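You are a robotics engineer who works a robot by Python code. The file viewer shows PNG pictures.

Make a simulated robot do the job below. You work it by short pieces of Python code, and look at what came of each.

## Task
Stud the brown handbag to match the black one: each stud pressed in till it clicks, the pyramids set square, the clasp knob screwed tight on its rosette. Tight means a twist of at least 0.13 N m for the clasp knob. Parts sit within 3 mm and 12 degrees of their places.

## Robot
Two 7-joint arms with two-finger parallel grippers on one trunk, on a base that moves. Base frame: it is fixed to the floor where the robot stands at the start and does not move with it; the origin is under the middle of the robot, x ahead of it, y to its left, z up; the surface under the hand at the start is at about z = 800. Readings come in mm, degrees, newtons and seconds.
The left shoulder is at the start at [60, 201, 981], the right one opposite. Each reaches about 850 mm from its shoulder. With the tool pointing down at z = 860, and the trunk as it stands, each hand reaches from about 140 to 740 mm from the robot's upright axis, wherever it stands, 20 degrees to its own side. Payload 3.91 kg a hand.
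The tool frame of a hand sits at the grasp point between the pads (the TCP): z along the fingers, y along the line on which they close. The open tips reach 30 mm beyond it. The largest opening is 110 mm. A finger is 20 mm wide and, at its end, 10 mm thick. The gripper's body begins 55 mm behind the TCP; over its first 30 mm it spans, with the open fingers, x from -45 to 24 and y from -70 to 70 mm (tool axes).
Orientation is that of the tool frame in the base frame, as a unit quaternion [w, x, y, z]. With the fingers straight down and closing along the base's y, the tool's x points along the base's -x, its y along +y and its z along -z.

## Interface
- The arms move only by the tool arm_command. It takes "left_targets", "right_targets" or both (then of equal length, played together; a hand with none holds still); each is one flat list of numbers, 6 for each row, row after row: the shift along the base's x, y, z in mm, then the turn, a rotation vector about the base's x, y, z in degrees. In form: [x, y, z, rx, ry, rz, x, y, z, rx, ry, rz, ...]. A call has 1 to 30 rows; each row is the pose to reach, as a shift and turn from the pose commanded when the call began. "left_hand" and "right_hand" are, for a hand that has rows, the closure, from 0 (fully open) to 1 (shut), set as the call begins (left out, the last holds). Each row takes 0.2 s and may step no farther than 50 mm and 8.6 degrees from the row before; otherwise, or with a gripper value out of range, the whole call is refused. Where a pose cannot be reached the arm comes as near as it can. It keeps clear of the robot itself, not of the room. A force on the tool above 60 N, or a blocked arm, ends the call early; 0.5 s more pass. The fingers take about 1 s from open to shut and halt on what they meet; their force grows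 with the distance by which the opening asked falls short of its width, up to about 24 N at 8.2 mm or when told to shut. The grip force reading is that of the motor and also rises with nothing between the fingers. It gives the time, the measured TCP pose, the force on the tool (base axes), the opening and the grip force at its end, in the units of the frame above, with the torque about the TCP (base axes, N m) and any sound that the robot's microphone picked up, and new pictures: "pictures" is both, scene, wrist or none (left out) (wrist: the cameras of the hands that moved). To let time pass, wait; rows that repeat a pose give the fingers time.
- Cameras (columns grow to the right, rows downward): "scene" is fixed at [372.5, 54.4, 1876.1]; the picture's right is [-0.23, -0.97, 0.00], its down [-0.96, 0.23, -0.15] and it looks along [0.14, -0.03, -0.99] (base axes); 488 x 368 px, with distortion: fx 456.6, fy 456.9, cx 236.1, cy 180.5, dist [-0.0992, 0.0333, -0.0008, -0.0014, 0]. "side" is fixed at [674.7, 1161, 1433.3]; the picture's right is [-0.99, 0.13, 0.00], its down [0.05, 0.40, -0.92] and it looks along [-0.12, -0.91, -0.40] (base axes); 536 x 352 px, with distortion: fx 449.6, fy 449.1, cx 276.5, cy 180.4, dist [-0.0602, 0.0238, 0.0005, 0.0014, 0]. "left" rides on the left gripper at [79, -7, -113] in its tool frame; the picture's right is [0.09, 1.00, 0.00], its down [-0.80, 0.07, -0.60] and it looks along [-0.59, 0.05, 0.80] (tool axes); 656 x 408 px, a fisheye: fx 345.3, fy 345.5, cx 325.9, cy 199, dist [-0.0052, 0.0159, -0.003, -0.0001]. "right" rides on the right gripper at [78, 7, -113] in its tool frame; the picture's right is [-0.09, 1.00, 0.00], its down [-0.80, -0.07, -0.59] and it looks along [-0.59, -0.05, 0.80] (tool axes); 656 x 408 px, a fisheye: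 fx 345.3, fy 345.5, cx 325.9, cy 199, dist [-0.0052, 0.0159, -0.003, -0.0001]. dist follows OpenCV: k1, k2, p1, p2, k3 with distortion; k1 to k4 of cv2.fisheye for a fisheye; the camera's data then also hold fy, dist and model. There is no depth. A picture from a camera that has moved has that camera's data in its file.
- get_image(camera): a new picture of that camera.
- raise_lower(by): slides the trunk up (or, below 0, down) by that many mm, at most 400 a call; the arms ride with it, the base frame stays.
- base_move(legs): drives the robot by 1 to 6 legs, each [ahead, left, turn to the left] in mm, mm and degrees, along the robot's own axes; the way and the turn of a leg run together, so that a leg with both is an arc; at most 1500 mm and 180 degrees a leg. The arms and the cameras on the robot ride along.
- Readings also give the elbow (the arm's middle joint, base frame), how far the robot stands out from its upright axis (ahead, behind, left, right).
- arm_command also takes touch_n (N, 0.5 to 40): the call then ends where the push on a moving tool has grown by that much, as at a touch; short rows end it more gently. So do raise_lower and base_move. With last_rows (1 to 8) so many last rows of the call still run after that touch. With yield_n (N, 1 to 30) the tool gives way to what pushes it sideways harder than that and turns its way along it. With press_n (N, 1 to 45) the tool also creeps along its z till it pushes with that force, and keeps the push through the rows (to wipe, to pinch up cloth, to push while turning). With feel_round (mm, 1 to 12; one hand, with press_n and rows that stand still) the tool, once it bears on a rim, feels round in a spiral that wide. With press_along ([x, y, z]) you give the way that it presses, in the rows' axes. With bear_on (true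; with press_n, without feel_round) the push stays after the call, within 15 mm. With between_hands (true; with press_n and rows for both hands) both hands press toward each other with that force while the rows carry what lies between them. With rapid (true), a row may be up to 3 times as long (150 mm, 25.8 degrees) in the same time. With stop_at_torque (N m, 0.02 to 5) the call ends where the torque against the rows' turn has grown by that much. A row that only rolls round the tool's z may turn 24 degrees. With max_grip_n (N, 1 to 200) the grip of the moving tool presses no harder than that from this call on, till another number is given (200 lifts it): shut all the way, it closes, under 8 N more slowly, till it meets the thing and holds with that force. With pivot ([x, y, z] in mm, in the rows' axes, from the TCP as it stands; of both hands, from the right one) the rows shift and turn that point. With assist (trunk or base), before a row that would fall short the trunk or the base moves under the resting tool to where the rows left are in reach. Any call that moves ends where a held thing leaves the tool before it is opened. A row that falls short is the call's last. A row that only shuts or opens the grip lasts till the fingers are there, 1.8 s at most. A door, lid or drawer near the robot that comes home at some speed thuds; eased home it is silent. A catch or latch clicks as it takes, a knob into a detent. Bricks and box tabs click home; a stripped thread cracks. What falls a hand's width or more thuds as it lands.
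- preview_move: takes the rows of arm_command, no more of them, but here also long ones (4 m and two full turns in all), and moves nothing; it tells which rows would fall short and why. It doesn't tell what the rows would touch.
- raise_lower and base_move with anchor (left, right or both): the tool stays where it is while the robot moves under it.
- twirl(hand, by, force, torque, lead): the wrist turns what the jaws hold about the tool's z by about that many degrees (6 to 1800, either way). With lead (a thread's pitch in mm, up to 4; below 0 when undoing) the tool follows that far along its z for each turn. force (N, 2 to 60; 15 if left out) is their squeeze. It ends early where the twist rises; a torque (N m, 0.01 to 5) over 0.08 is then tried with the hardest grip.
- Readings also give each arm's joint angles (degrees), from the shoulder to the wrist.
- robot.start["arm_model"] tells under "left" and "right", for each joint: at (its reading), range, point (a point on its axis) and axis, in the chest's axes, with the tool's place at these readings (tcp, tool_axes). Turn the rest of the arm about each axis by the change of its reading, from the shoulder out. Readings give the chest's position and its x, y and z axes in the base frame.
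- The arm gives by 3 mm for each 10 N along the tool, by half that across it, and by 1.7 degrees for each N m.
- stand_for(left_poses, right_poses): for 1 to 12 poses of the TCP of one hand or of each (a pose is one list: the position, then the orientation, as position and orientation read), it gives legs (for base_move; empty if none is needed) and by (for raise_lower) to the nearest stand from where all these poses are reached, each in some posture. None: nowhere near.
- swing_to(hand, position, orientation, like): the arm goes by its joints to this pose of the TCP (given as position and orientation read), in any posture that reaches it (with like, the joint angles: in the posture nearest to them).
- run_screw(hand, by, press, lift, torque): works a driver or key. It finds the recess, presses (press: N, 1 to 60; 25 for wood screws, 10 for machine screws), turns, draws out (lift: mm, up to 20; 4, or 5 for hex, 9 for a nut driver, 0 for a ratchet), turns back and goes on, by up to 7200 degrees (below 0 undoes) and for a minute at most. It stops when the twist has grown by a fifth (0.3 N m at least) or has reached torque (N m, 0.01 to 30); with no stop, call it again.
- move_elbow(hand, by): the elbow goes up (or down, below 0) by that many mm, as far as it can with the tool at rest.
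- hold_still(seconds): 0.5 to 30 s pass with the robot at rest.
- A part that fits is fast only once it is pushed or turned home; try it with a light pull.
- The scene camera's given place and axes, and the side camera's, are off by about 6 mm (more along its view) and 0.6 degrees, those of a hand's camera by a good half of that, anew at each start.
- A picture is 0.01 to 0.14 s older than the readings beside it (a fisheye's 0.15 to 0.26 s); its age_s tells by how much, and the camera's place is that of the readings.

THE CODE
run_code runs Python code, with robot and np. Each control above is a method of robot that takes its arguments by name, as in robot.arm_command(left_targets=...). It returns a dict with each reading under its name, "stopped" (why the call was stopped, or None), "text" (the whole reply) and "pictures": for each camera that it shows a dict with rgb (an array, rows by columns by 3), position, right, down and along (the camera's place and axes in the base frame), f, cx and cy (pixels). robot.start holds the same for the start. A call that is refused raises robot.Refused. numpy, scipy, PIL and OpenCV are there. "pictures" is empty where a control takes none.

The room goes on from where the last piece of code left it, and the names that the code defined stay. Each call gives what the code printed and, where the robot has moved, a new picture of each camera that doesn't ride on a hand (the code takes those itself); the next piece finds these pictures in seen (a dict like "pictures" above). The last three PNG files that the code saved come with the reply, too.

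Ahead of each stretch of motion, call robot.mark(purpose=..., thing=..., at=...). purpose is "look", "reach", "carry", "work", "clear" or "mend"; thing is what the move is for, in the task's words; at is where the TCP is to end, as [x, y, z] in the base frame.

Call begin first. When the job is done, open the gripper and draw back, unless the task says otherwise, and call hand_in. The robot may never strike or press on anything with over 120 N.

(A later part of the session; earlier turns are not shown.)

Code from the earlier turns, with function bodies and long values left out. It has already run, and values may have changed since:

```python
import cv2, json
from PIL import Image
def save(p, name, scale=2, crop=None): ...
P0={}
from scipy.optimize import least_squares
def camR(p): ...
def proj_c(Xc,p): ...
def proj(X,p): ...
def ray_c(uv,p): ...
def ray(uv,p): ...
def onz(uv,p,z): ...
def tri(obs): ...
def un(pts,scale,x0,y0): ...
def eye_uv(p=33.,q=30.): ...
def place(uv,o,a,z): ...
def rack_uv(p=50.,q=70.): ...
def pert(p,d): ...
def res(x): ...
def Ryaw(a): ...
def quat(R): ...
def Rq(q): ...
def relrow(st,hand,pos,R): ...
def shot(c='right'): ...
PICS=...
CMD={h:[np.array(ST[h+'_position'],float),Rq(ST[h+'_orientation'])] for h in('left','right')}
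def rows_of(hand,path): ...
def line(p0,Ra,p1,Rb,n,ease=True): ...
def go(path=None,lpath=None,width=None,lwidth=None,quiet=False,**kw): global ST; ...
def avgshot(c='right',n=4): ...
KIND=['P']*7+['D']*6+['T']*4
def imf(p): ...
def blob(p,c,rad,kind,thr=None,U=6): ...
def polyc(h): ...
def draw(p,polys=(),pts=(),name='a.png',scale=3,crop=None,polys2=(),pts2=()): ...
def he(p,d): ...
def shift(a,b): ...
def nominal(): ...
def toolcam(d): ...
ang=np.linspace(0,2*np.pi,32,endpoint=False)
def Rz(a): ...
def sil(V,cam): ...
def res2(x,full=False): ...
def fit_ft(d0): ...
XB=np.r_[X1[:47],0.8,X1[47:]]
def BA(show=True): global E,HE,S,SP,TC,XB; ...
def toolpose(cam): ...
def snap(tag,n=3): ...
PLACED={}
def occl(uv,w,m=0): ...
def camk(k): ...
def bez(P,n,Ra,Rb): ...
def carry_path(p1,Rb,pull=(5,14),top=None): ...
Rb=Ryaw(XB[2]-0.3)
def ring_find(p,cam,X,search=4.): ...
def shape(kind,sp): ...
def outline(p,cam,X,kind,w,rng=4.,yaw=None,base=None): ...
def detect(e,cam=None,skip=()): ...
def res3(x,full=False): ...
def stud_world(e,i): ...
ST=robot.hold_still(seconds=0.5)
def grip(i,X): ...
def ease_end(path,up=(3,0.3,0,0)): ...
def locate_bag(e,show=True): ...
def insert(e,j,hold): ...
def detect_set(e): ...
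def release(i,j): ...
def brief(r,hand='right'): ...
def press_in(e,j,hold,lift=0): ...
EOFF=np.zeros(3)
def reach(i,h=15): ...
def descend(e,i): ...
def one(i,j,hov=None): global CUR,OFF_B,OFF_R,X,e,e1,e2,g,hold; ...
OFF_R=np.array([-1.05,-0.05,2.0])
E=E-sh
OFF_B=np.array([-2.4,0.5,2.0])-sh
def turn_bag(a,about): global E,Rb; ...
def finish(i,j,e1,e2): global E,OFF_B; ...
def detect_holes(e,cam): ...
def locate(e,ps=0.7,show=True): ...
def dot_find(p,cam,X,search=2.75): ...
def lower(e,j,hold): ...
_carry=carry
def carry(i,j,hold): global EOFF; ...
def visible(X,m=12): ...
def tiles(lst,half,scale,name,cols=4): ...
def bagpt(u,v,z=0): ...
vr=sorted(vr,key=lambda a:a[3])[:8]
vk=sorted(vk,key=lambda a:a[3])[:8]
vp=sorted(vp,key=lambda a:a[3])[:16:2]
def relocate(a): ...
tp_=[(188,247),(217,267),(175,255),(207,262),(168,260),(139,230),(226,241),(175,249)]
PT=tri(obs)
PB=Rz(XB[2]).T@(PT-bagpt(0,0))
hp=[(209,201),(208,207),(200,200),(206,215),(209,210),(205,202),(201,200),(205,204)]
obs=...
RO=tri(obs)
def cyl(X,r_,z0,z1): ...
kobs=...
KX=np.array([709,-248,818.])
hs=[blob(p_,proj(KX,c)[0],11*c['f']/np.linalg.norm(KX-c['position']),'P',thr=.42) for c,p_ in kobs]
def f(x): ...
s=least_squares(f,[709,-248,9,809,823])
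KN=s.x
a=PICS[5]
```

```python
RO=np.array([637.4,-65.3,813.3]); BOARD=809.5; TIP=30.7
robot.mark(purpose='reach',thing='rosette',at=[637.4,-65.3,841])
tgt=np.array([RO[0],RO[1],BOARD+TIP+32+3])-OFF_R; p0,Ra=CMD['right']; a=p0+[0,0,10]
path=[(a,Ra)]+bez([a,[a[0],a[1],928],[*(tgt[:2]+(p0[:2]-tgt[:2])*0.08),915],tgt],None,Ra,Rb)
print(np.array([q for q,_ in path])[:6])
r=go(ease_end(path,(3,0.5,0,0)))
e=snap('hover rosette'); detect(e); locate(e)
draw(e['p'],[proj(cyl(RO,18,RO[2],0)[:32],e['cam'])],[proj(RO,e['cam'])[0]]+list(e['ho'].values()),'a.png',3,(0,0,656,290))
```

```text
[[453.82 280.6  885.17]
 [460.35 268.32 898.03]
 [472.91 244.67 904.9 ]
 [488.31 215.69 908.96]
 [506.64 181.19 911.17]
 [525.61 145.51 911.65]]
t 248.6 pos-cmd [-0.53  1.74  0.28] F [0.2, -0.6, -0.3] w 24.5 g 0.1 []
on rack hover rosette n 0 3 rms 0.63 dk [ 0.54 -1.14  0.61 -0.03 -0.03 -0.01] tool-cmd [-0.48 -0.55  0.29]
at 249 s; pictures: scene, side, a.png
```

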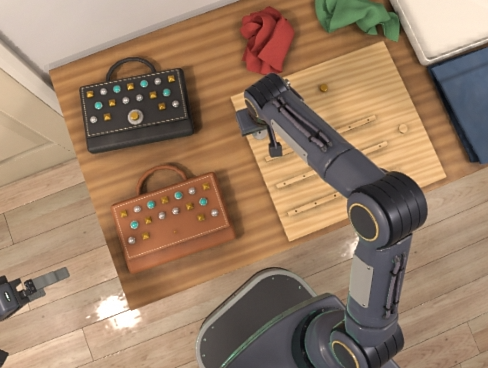

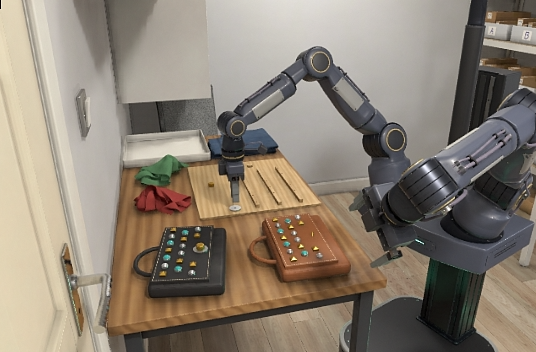

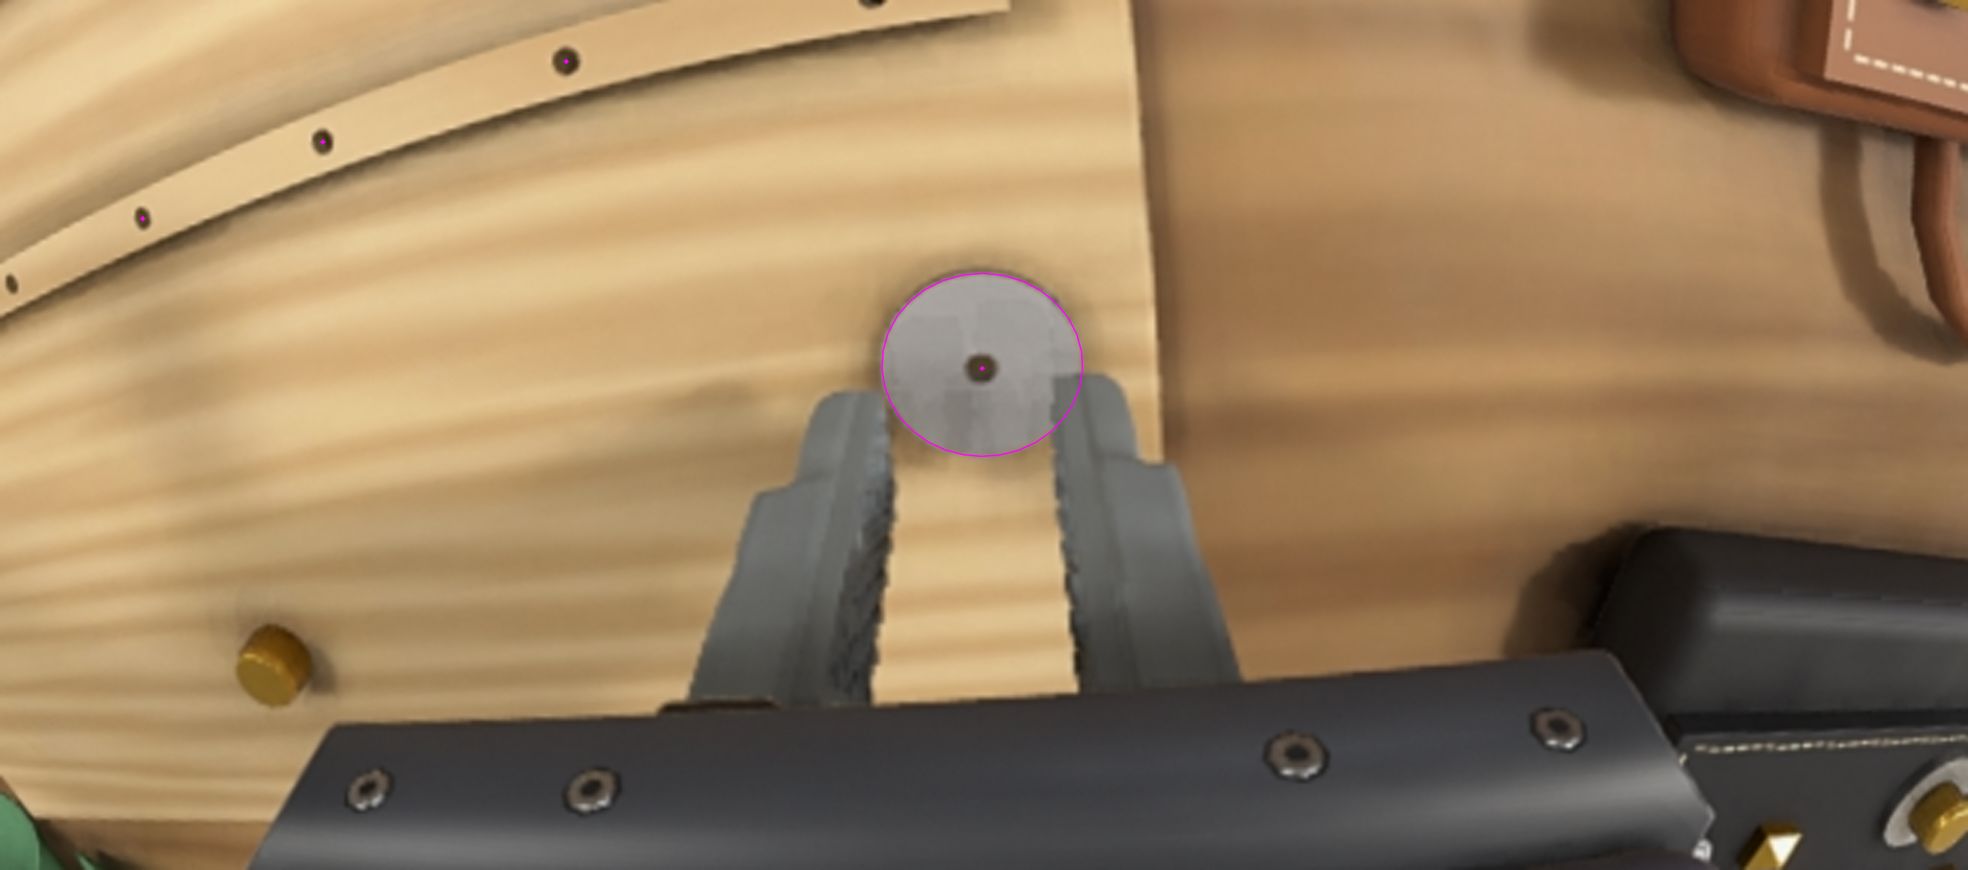

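```python
c,Ra=CMD['right']; now=e['tp']-c; off=OFF_R+(now-OFF_R)*[.3,.3,.4]; d=np.array([RO[0],RO[1],BOARD+TIP])-(c+off); H=-d[2]; print(d,now,OFF_R)
gs=[H-4,H-8,H-12.5,H-17,H-21.5,6,3,1.6,0.8,0,-0.8,-1.6,-2.4,-3.2,-4]
r=go([(c+[d[0],d[1],-(H-g_)],Ra) for g_ in gs],width=46,touch_n=2)
e=snap('at rosette'); detect(e); locate(e); print('tool',e['tp'],'rosette top in tool',e['tR'].T@(RO-e['tp']))
draw(e['p'],[proj(cyl(RO,18,RO[2],0)[:32],e['cam'])],[proj(RO,e['cam'])[0]]+list(e['ho'].values()),'a.png',7,(220,80,430,220))
```

```text
[ -0.07   0.45 -31.68] [-0.48 -0.55  0.29] [-0.73  0.94  1.08]
t 251.7 pos-cmd [-1.95 -0.31  3.87] F [-0.7, 1.4, -0.6] w 46.5 g 0.0 ['stopped in row 13 (right hand): the force on the tool changed by as mu']
on rack at rosette n 0 2 rms 0.29 dk [ 0.3   0.23  0.27 -0.01 -0.01  0.01] tool-cmd [-1.27 -0.78  4.28]
tool [636.79 -66.57 839.71] rosette top in tool [-0.67  1.29 26.41]
at 252 s; pictures: scene, side, a.png
```

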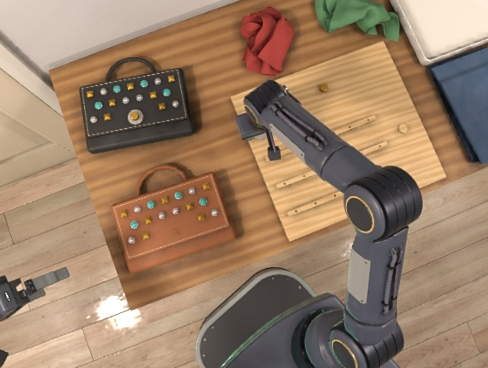

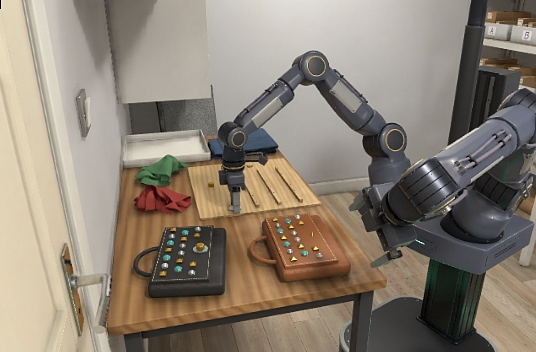

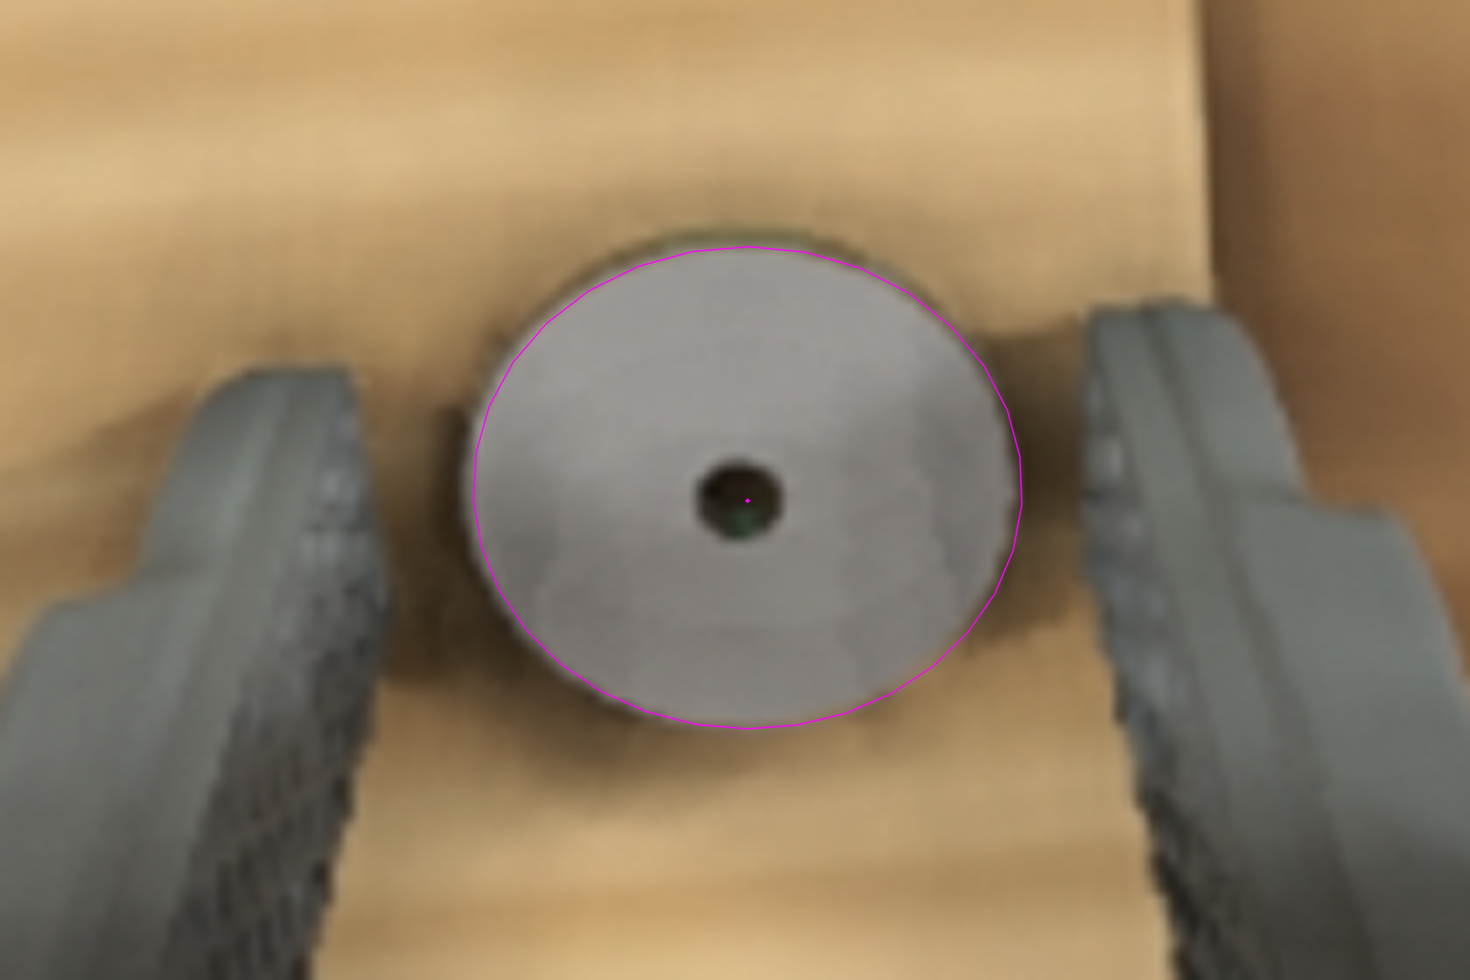

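```python
CMD['right'][0][2]=e['tp'][2]-0.5; c,Ra=CMD['right']
r=go([(c+[0.3,0.6,0.6],Ra)]); r=go([tuple(CMD['right'])],width=0)
g=snap('gripped rosette'); detect(g); locate(g); print('rosette top in tool',g['tR'].T@(RO-g['tp']))
save(g['p'],'a.png',7,(220,80,430,220))
```

```text
t 252.2 pos-cmd [-1.05  0.99 -0.01] F [0.2, 0.1, 0.2] w 46.5 g 0.1 []
t 253.2 pos-cmd [-1.45  1.09  0.39] F [0.3, -0.1, -0.3] w 34.6 g 23.9 []
on rack gripped rosette n 0 2 rms 0.52 dk [-0.36 -1.04  0.24 -0.03  0.01 -0.02] tool-cmd [-2.1   0.33  0.81]
rosette top in tool [-1.15 -0.39 27.32]
at 253 s; pictures: scene, side, a.png
```

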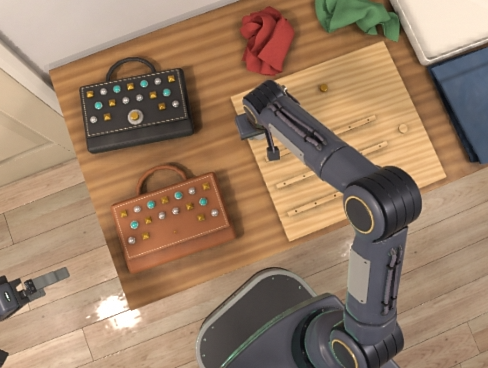

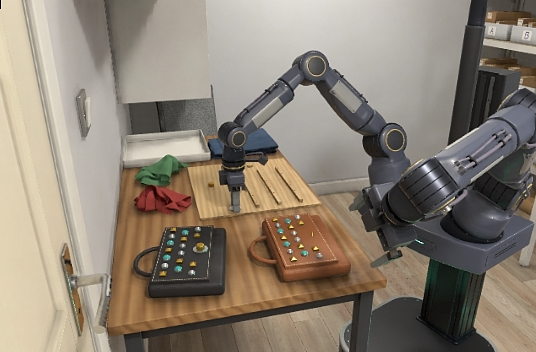

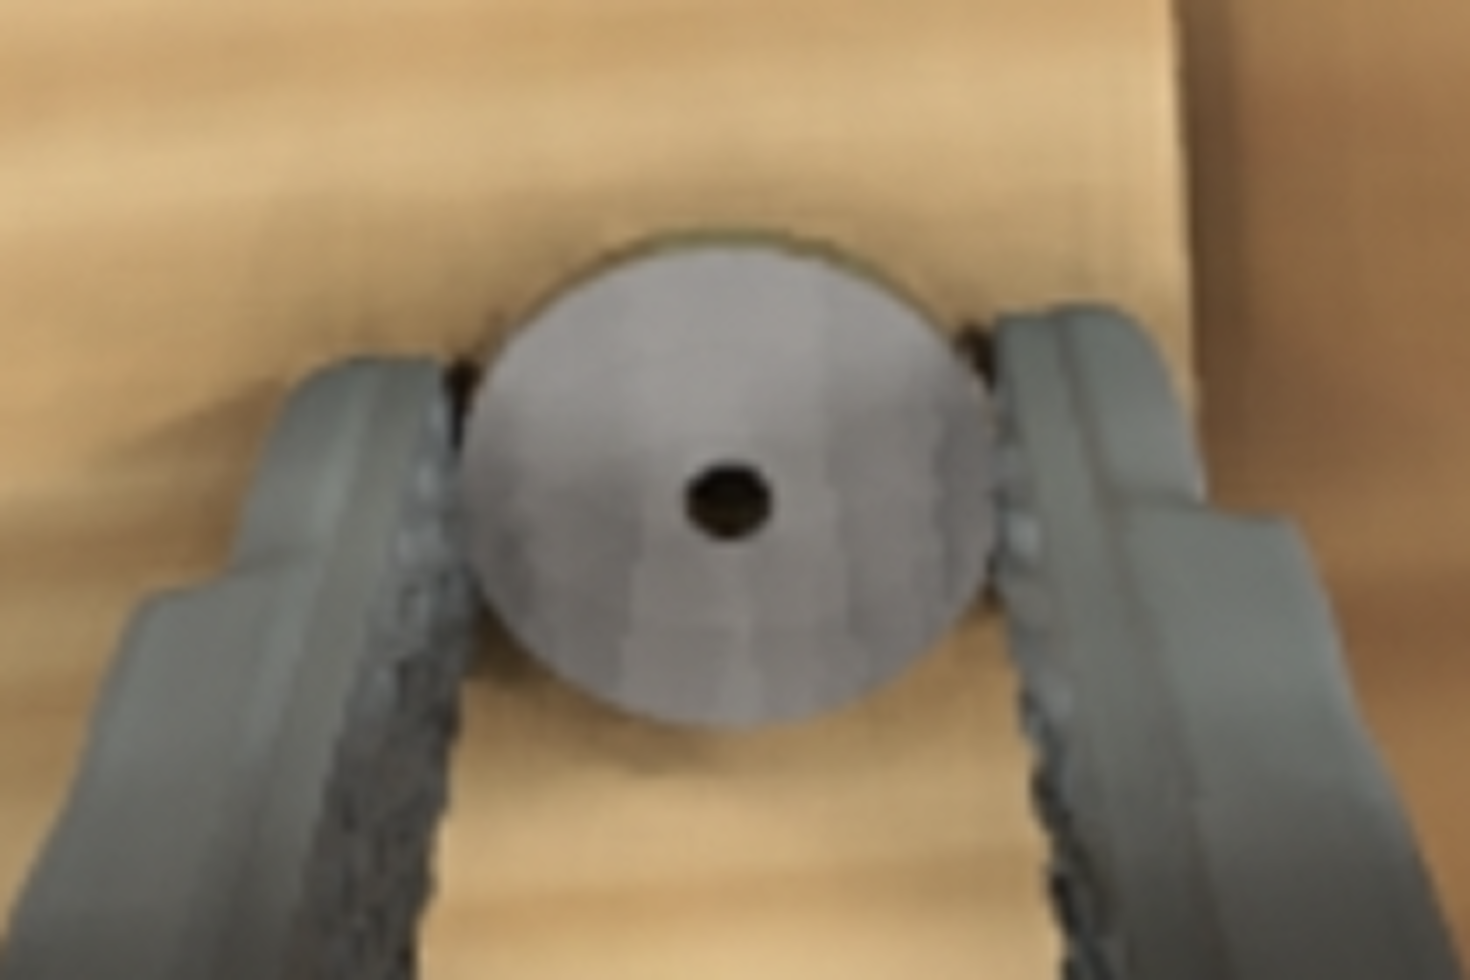

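```python
uh=un([(728.5,502)],7,220,80)[0]; HR=onz(uh,TC,27.2)[0]; print('hole in tool',HR); holdR=HR+[0,0,4]
POST=bagpt(PB[1],PB[0],0); print(POST)
OFF_B[2]=0.8
robot.mark(purpose='carry',thing='rosette',at=list(map(float,POST+[0,0,31])))
tgt=POST+[0,0,28]-Rb@holdR-OFF_B
path=carry_path(tgt+[0,0,3],Rb,pull=(5,18),top=925); print(np.array([q for q,_ in path]))
r=go(ease_end(path,(3,0.5,0)))
e=snap('hover post'); detect(e); locate_bag(e,False); detect_set(e); locate_bag(e)
c,Ra=CMD['right']; now=e['tp']-c; assert np.abs(now-OFF_B).max()<5 and 33<ST['right_width']<37
d=-(now-OFF_B)*[.25,.25,.3]
r=go([(c+d+[0,0,g_-28],Ra) for g_ in(23.5,19,15.8,14.7,14.5,14.5)],touch_n=2)
e1=snap('low post'); detect(e1); locate_bag(e1,False); detect_set(e1); locate_bag(e1)
print('post - hole',POST-(e1['tp']+e1['tR']@holdR))
draw(e1['p'],list(e1['ps'].values()),[uh],'a.png',3,(0,0,656,290)); save(np.hstack([a['p']['rgb'][95:200,270:380] for a in(g,e,e1)]),'b.png',5)
pl,_=avgshot('left'); save(pl,'c.png',7,(160,0,340,130))
```

```text
hole in tool [-1.13  0.02 27.2 ]
[450.22 181.31 844.54]
[[638.35 -65.19 844.81]
 [638.35 -65.19 857.81]
 [634.42 -60.09 877.08]
 [620.36 -41.86 895.12]
 [600.24 -15.76 907.04]
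 [575.5   16.33 914.8 ]
 [550.27  49.05 918.75]
 [523.88  83.28 920.04]
 [499.39 115.05 919.04]
 [477.79 143.06 916.26]
 [460.38 165.64 912.  ]
 [448.63 180.88 905.94]]
t 257.1 pos-cmd [-1.13  0.42  1.56] F [-0.2, 0.6, 0.3] w 34.6 g 24.1 []
on bag hover post n 0 7 rms 0.36 dk [ 1.04  0.29  0.32  0.01 -0.02 -0.07] tool-cmd [-0.08  0.32  1.37] tilt [-0.31  0.07 -0.08]
t 258.4 pos-cmd [-0.37  1.32 -1.18] F [0.9, -0.3, -0.5] w 34.6 g 23.9 []
on bag low post n 0 7 rms 0.42 dk [ 1.24  0.55  0.11  0.01 -0.01 -0.02] tool-cmd [0.92 0.76 0.58] tilt [-0.37 -0.05 -0.15]
post - hole [ -0.62  -0.23 -14.11]
at 258 s; pictures: scene, side, a.png, b.png, c.png
```

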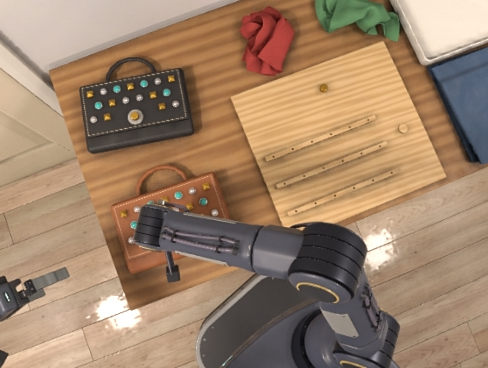

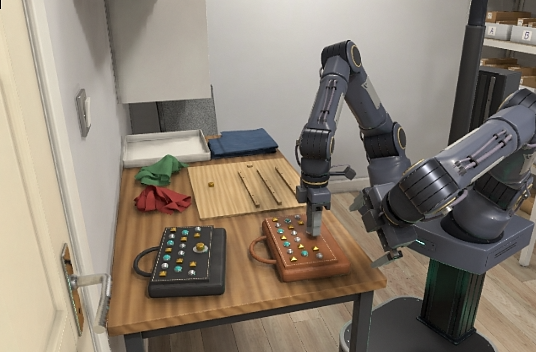

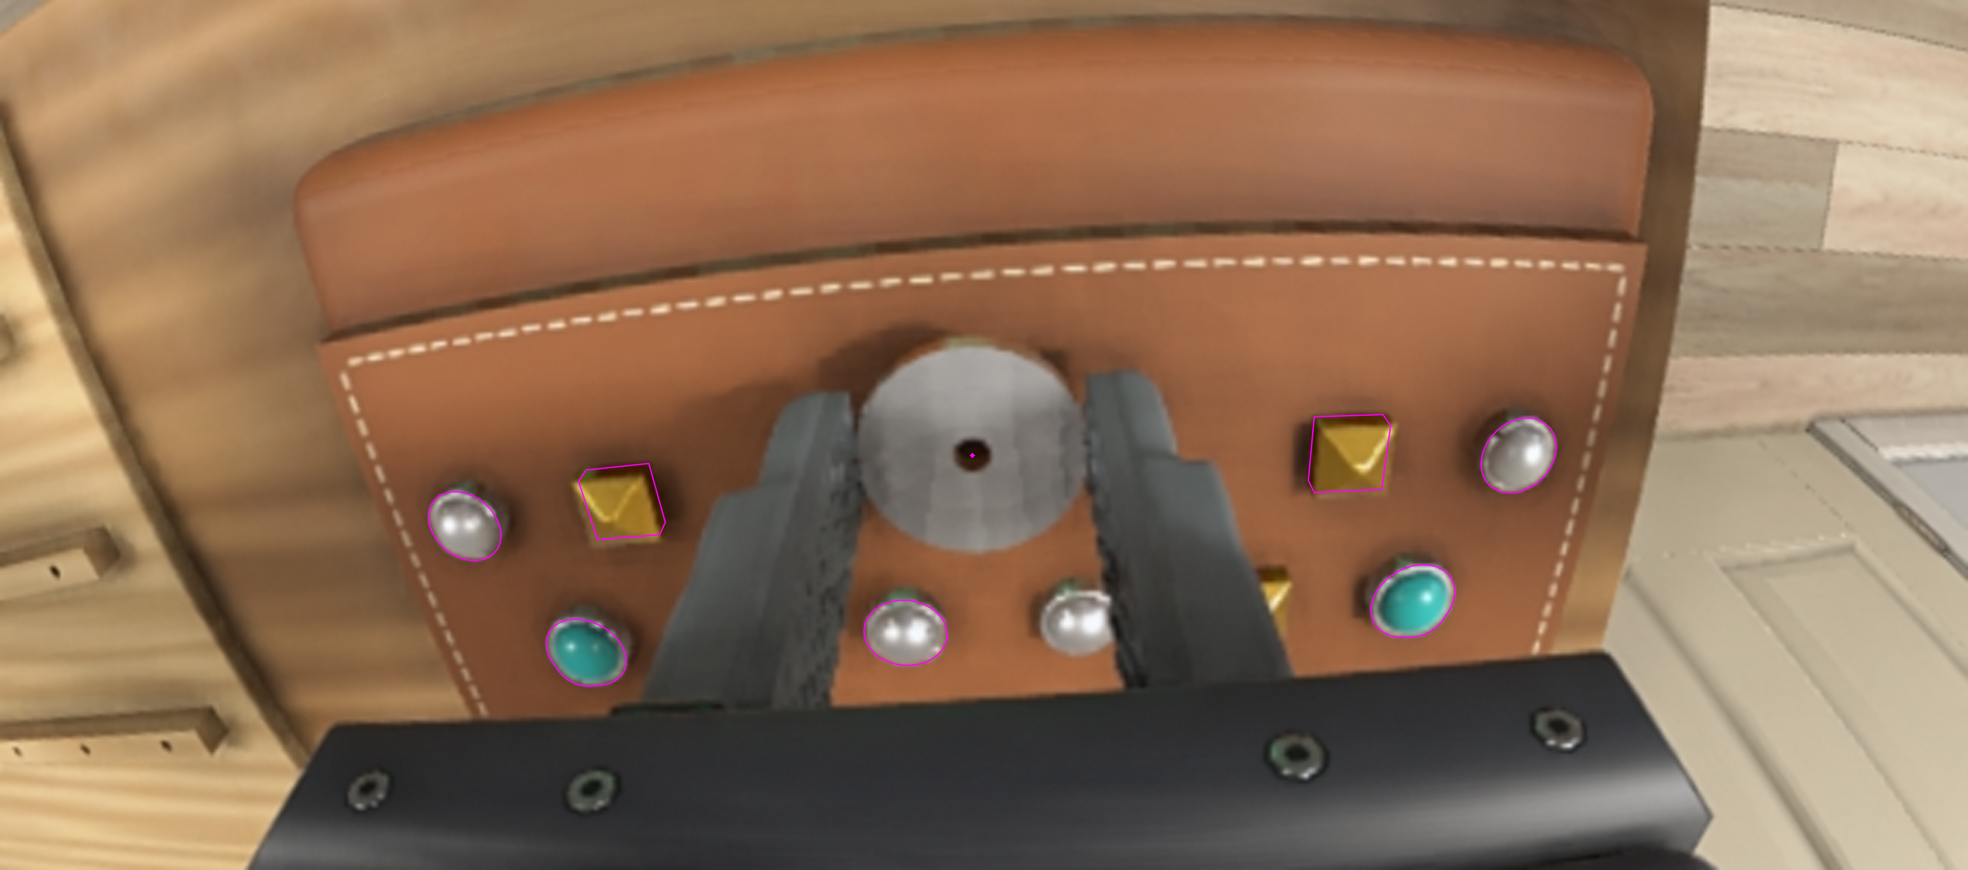

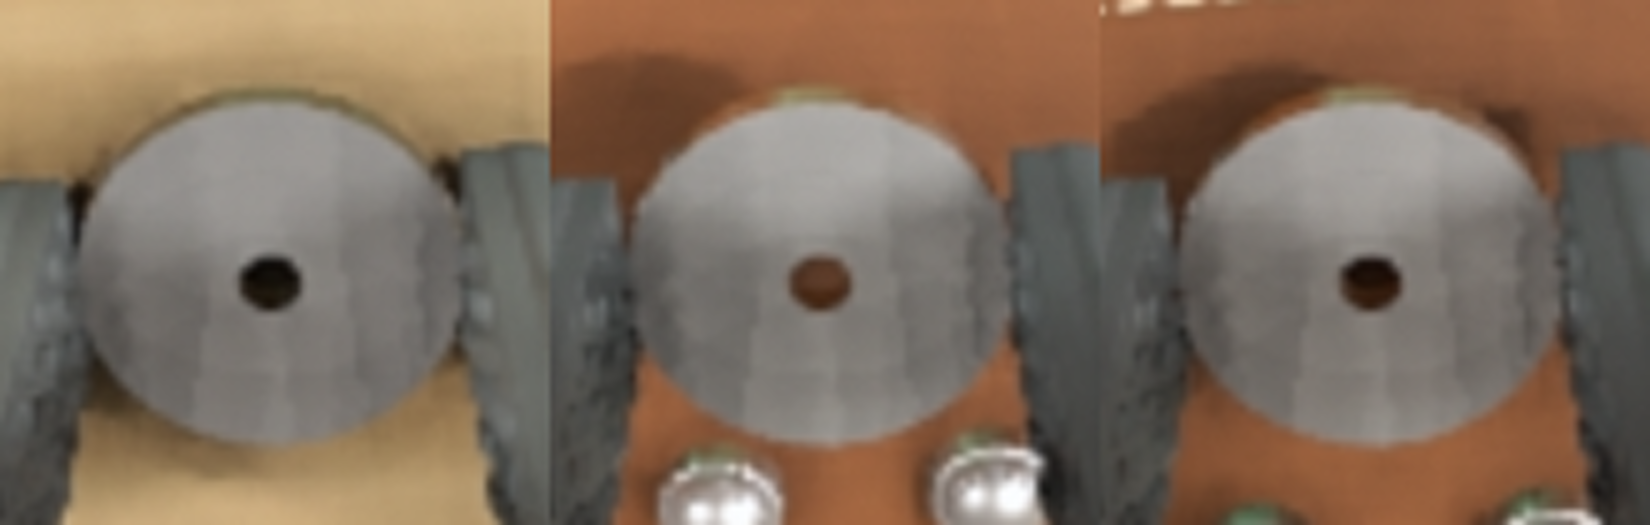

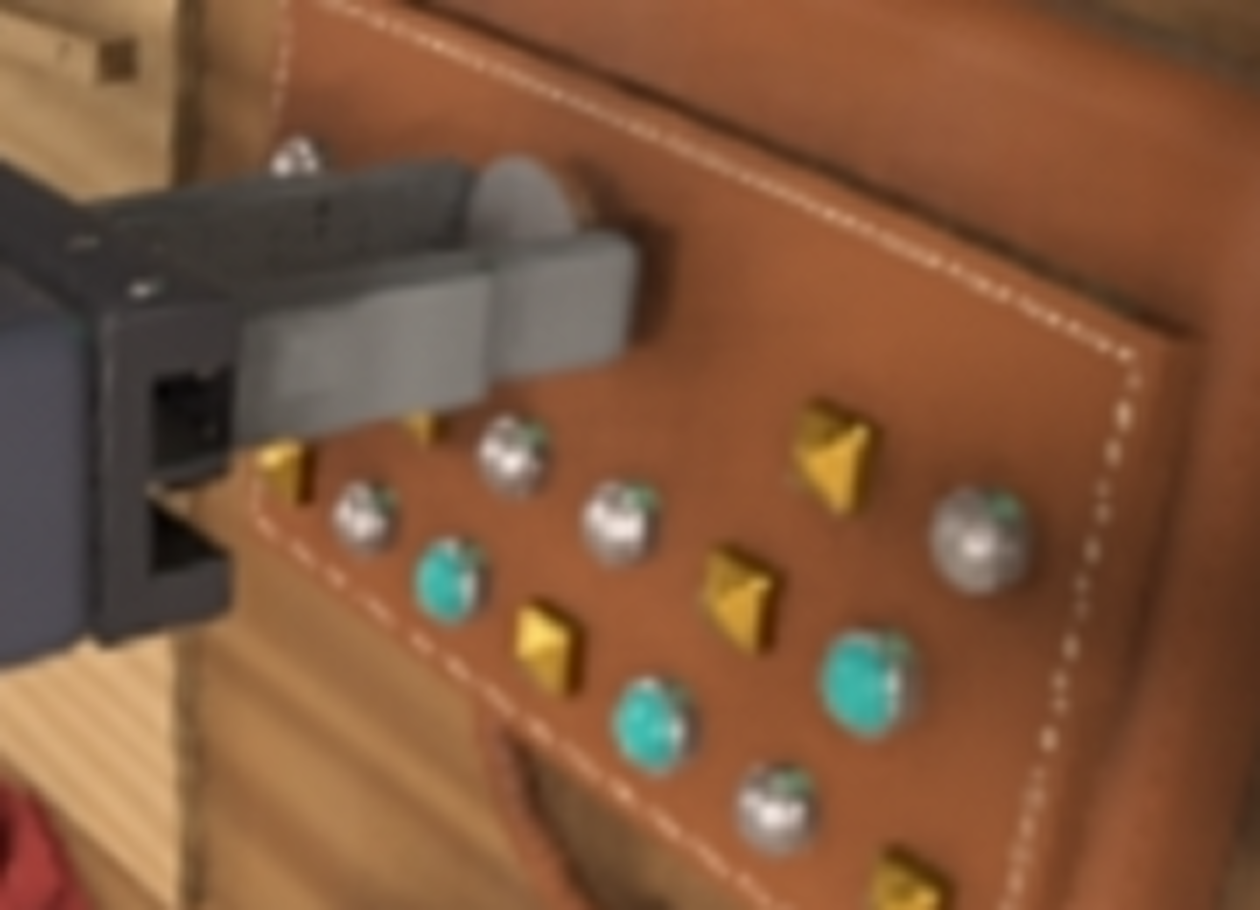

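```python
d=POST-(e1['tp']+e1['tR']@holdR); c,Ra=CMD['right']; H=-d[2]; offz=e1['tp'][2]-c[2]
robot.mark(purpose='work',thing='rosette',at=list(map(float,POST+[0,0,31])))
r=go([(c+[d[0],d[1],-(H-g_)],Ra) for g_ in(13,11.3,10,8.7,7.2,5,2.8,1.2,0,-1,-2,-3,-4)],touch_n=5)
e2=snap('on post'); detect(e2); locate_bag(e2,False); detect_set(e2); locate_bag(e2)
print('hole - post',(e2['tp']+e2['tR']@holdR)-POST)
if r['stopped']: CMD['right'][0][2]=e2['tp'][2]-offz
save(e2['p'],'a.png',7,(220,80,430,220))
```

```text
t 261.6 pos-cmd [0.35 0.26 2.34] F [0.7, 0.3, -0.6] w 34.6 g 24.0 ['stopped in row 13 (right hand): the force on the tool changed by as mu']
on bag on post n 0 4 rms 0.56 dk [ 0.74 -0.18  0.73 -0.   -0.02 -0.04] tool-cmd [ 0.94 -0.14  3.71] tilt [-0.24 -0.04 -0.05]
hole - post [ 0.02 -0.83 -0.87]
at 262 s; pictures: scene, side, a.png
```

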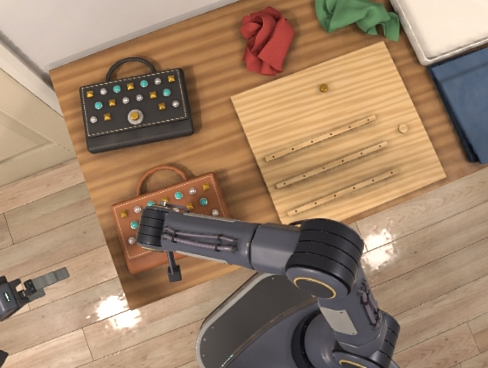

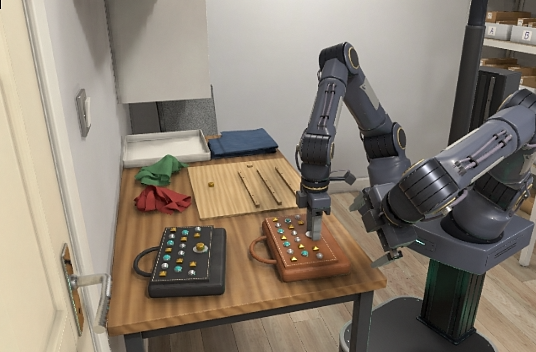

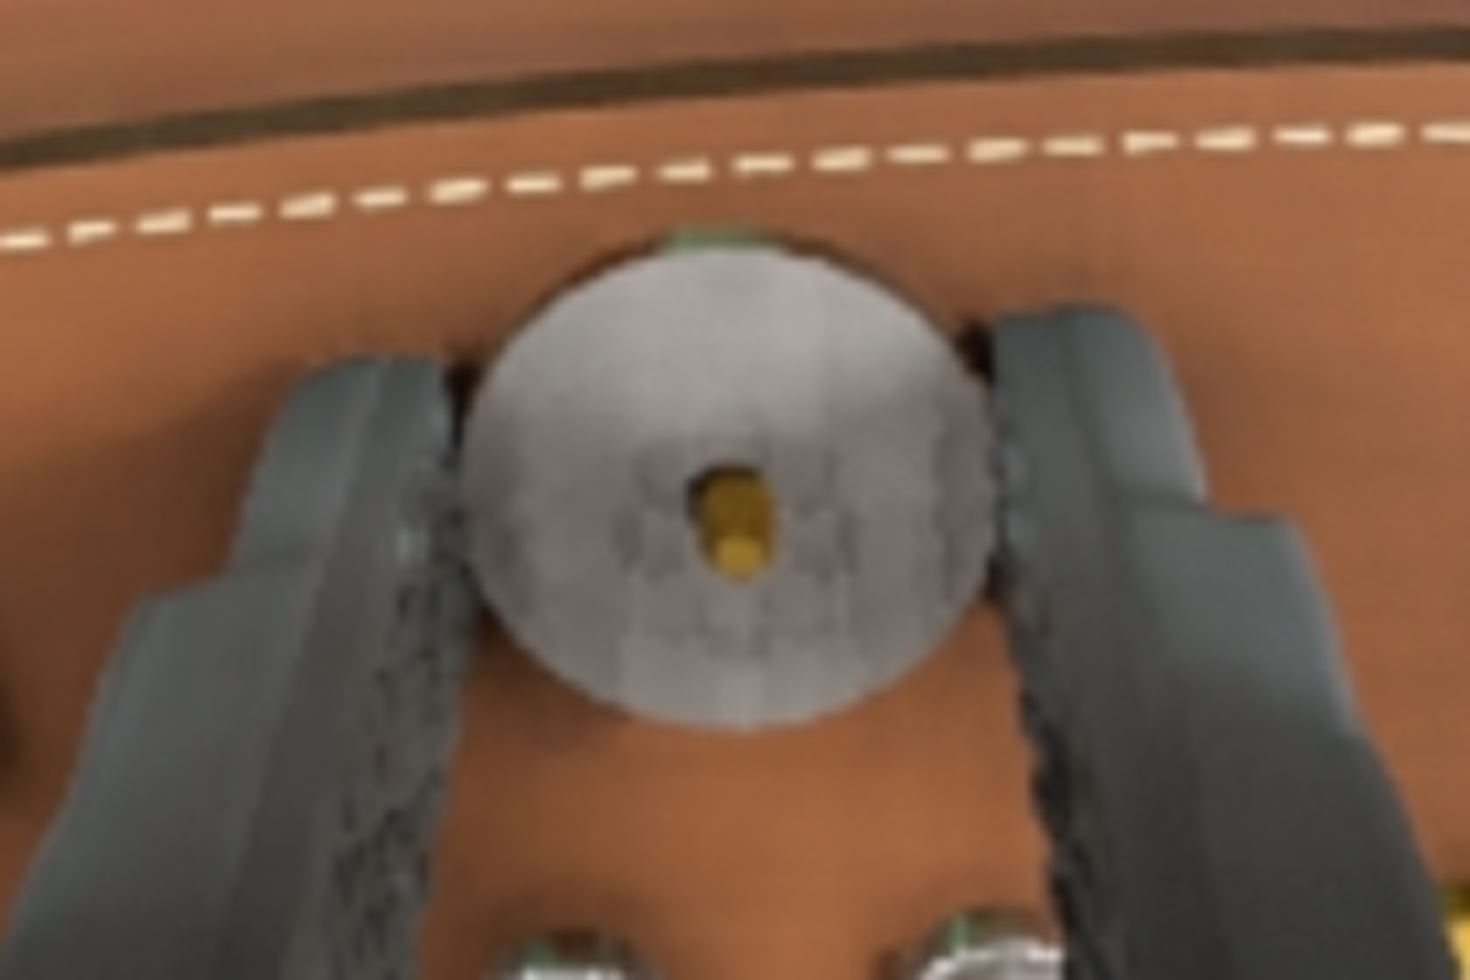

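```python
robot.mark(purpose='clear',thing='rosette',at=list(map(float,POST+[0,0,42])))
r=go([tuple(CMD['right'])],width=43)
ks=[a for a in PICS if a['tag']=='hover rosette']+[PICS[5]]
for a in ks[:1]:
    h=blob(a['p'],proj(KX,a['cam'])[0],13,'P',thr=.42); kobs.append((a['cam'],a['p'])); hs.append(h)
def f(x):
    o=[]
    for (c,_),h in zip(kobs,hs):
        cm,Am=polyc(sil(cyl(x,x[2],x[3],x[4]),c)); cc,A=polyc(h); o+=[*(cm-cc),(np.sqrt(Am)-np.sqrt(A))*.7]
    return np.r_[o,(x[3]-809.2)/.3,(x[2]-9)/2]
s=least_squares(f,KN); KN=s.x; print('knob',KN,s.fun)
robot.mark(purpose='reach',thing='clasp knob',at=[float(KN[0]),float(KN[1]),842])
OFF_R=np.array([-1.3,0.3,0.7]); GK=32.5; BOARD=809.2
tgt=np.array([KN[0],KN[1],BOARD+GK+24+3])-OFF_R; p0,Ra=CMD['right']; a=p0+[0,0,12]
path=[(a,Ra)]+bez([a,[a[0],a[1],928],[*(tgt[:2]+(p0[:2]-tgt[:2])*0.08),915],tgt],None,Ra,Rb)
r=go(ease_end(path,(3,0.5,0,0)))
e=snap('hover knob'); detect(e); locate(e)
draw(e['p'],[proj(cyl(KN,KN[2],KN[3],0)[:32],e['cam']),proj(cyl(KN,KN[2],KN[4],0)[:32],e['cam'])],list(e['ho'].values()),'a.png',3,(0,0,656,290)); save(e['p'],'b.png',12,(280,90,370,170))
```

```text
t 262.3 pos-cmd [-0.85  1.06  0.31] F [-0.1, 0.2, -0.6] w 42.5 g 0.1 []
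knob [ 710.97 -247.23    9.39  809.2   819.18] [ 0.03  0.06  0.05 -0.04 -1.    0.13 -0.81  0.7   0.17  0.19 -0.13 -0.09 -0.32 -0.01  0.04  0.48  0.12 -0.24  0.    0.2 ]
t 266.8 pos-cmd [-1.27  2.43  0.5 ] F [0.8, 0.1, 0.1] w 42.5 g 0.0 []
on rack hover knob n 0 0 rms 0.29 dk [ 0.    0.    0.3  -0.   -0.01 -0.  ] tool-cmd [-1.39  1.75  0.49]
at 267 s; pictures: scene, side, a.png, b.png
```

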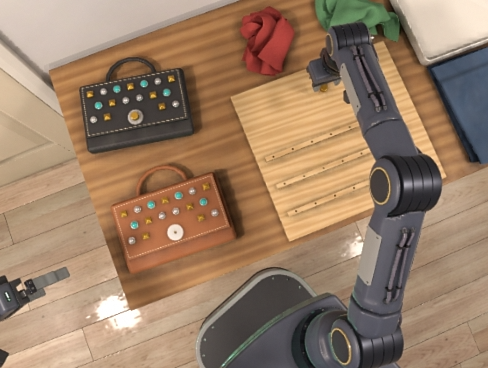

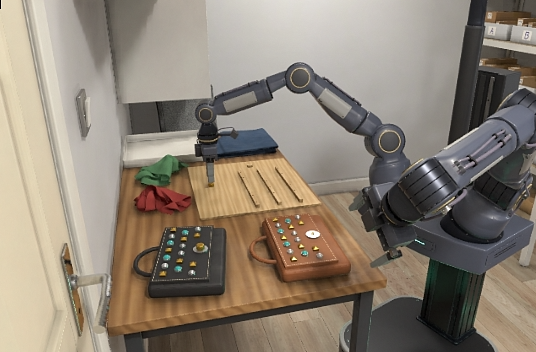

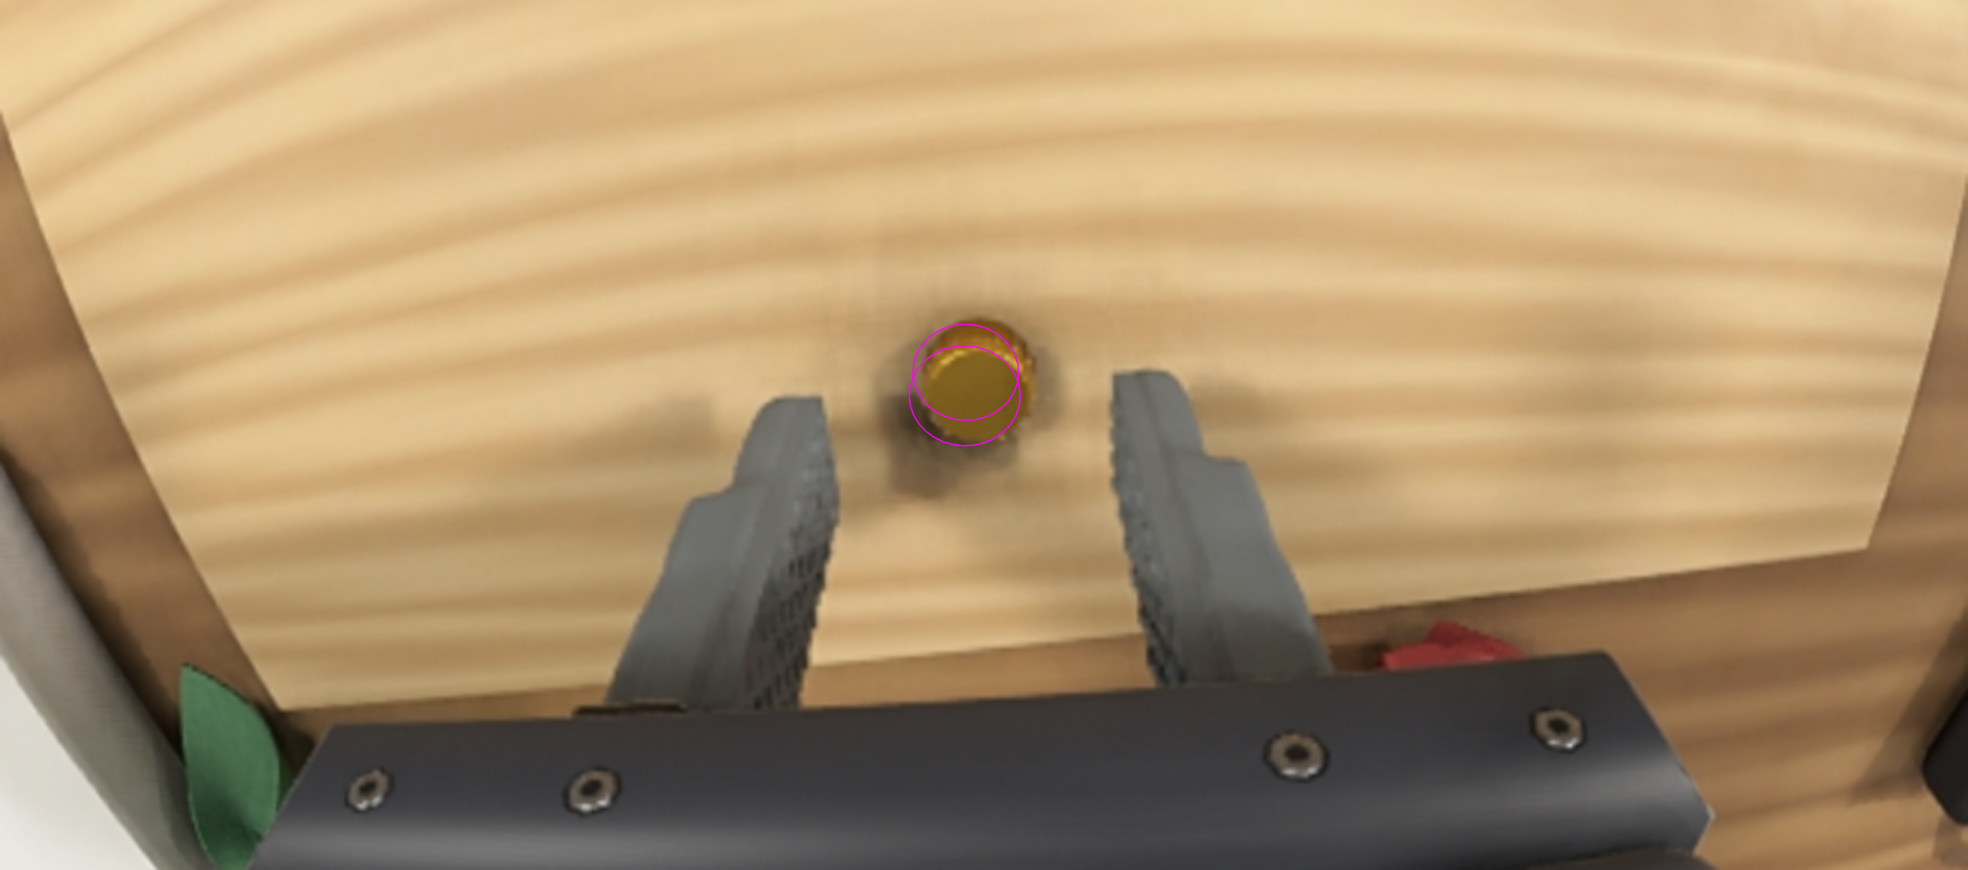

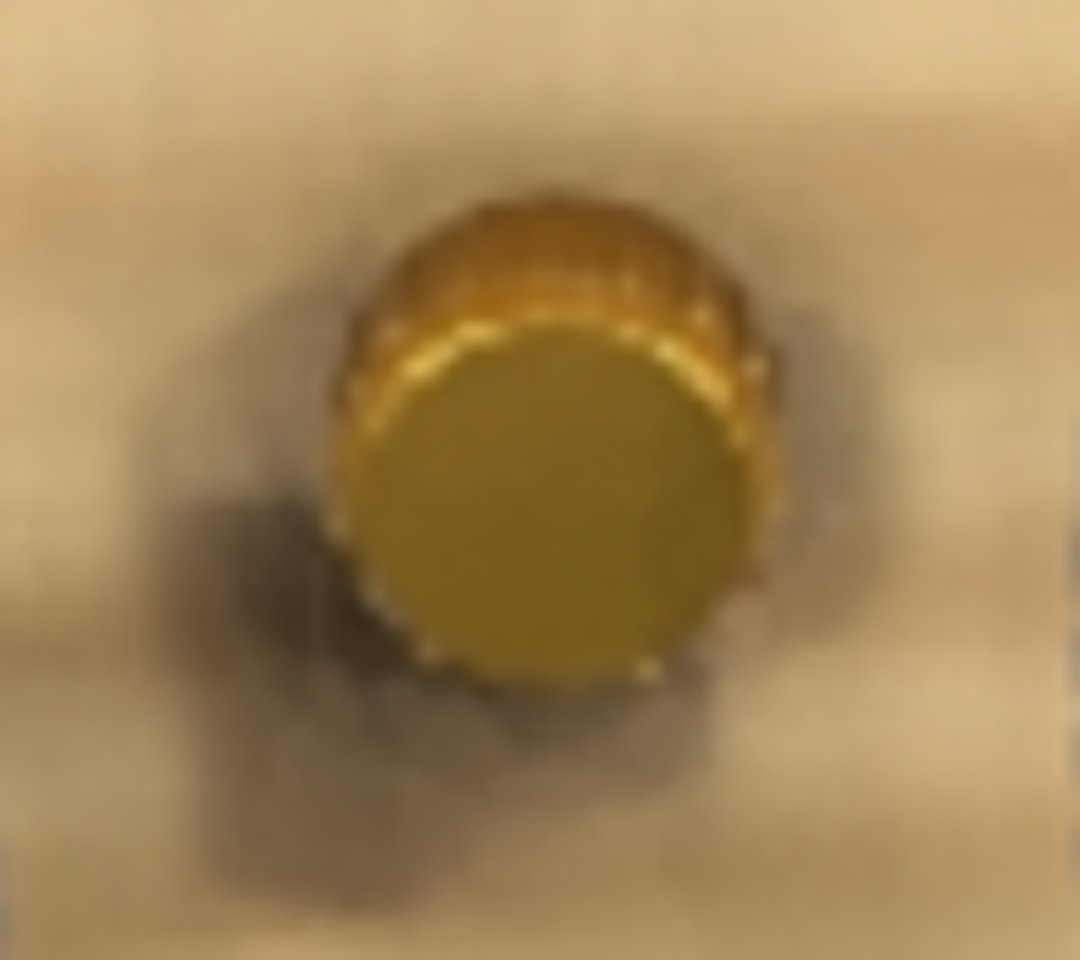

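```python
a2=np.linspace(0,2*np.pi,180,endpoint=False)
def circ(x,y,r_,z): return np.c_[x+r_*np.cos(a2),y+r_*np.sin(a2),0*a2+z]
m=un([(330,190),(782,692),(352,322),(750,0)],12,280,90); cam=e['cam']
def f(x):
    b=proj(circ(x[0],x[1],x[2],BOARD),cam); mid=proj(circ(x[0],x[1],x[2],BOARD+x[4]-1.5),cam); t=proj(circ(x[0],x[1],x[3],BOARD+x[4]),cam)
    return [b[:,1].min()-m[0,1],mid[:,0].min()-m[0,0],mid[:,0].max()-m[1,0],t[:,1].max()-m[1,1],t[:,1].min()-m[2,1],t[:,0].min()-m[2,0],t[:,0].max()-m[3,0]]
s=least_squares(f,[711,-245,10,8.5,12]); print(s.x,s.fun); K2=s.x
KXY=np.array([K2[0],K2[1],BOARD])
c,Ra=CMD['right']; now=e['tp']-c; off=now+(OFF_R-now)*[.4,.4,.5]; d=KXY+[0,0,GK]-(c+off); H=-d[2]; print(d)
r=go([(c+[d[0]*min(1,(k+1)/2),d[1]*min(1,(k+1)/2),-(H-g_)],Ra) for k,g_ in enumerate([H-4,H-9,H-13.5,6,2,0.3,0])],width=30,touch_n=3)
assert not r['stopped']
e=snap('at knob'); detect(e); locate(e); save(e['p'],'a.png',12,(280,110,370,190))
```

```text
[ 709.77 -244.91    9.46    8.39   12.82] [-0.   -0.2  -0.2  -0.27  0.26 -0.04  0.44]
[ -1.14   1.45 -23.89]
t 268.5 pos-cmd [-0.82  0.28  0.99] F [-0.3, -0.4, 0.3] w 29.5 g 0.1 []
on rack at knob n 0 0 rms 0.02 dk [ 0.    0.   -0.02  0.    0.    0.  ] tool-cmd [0.7  0.58 1.42]
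at 269 s; pictures: scene, side, a.png
```

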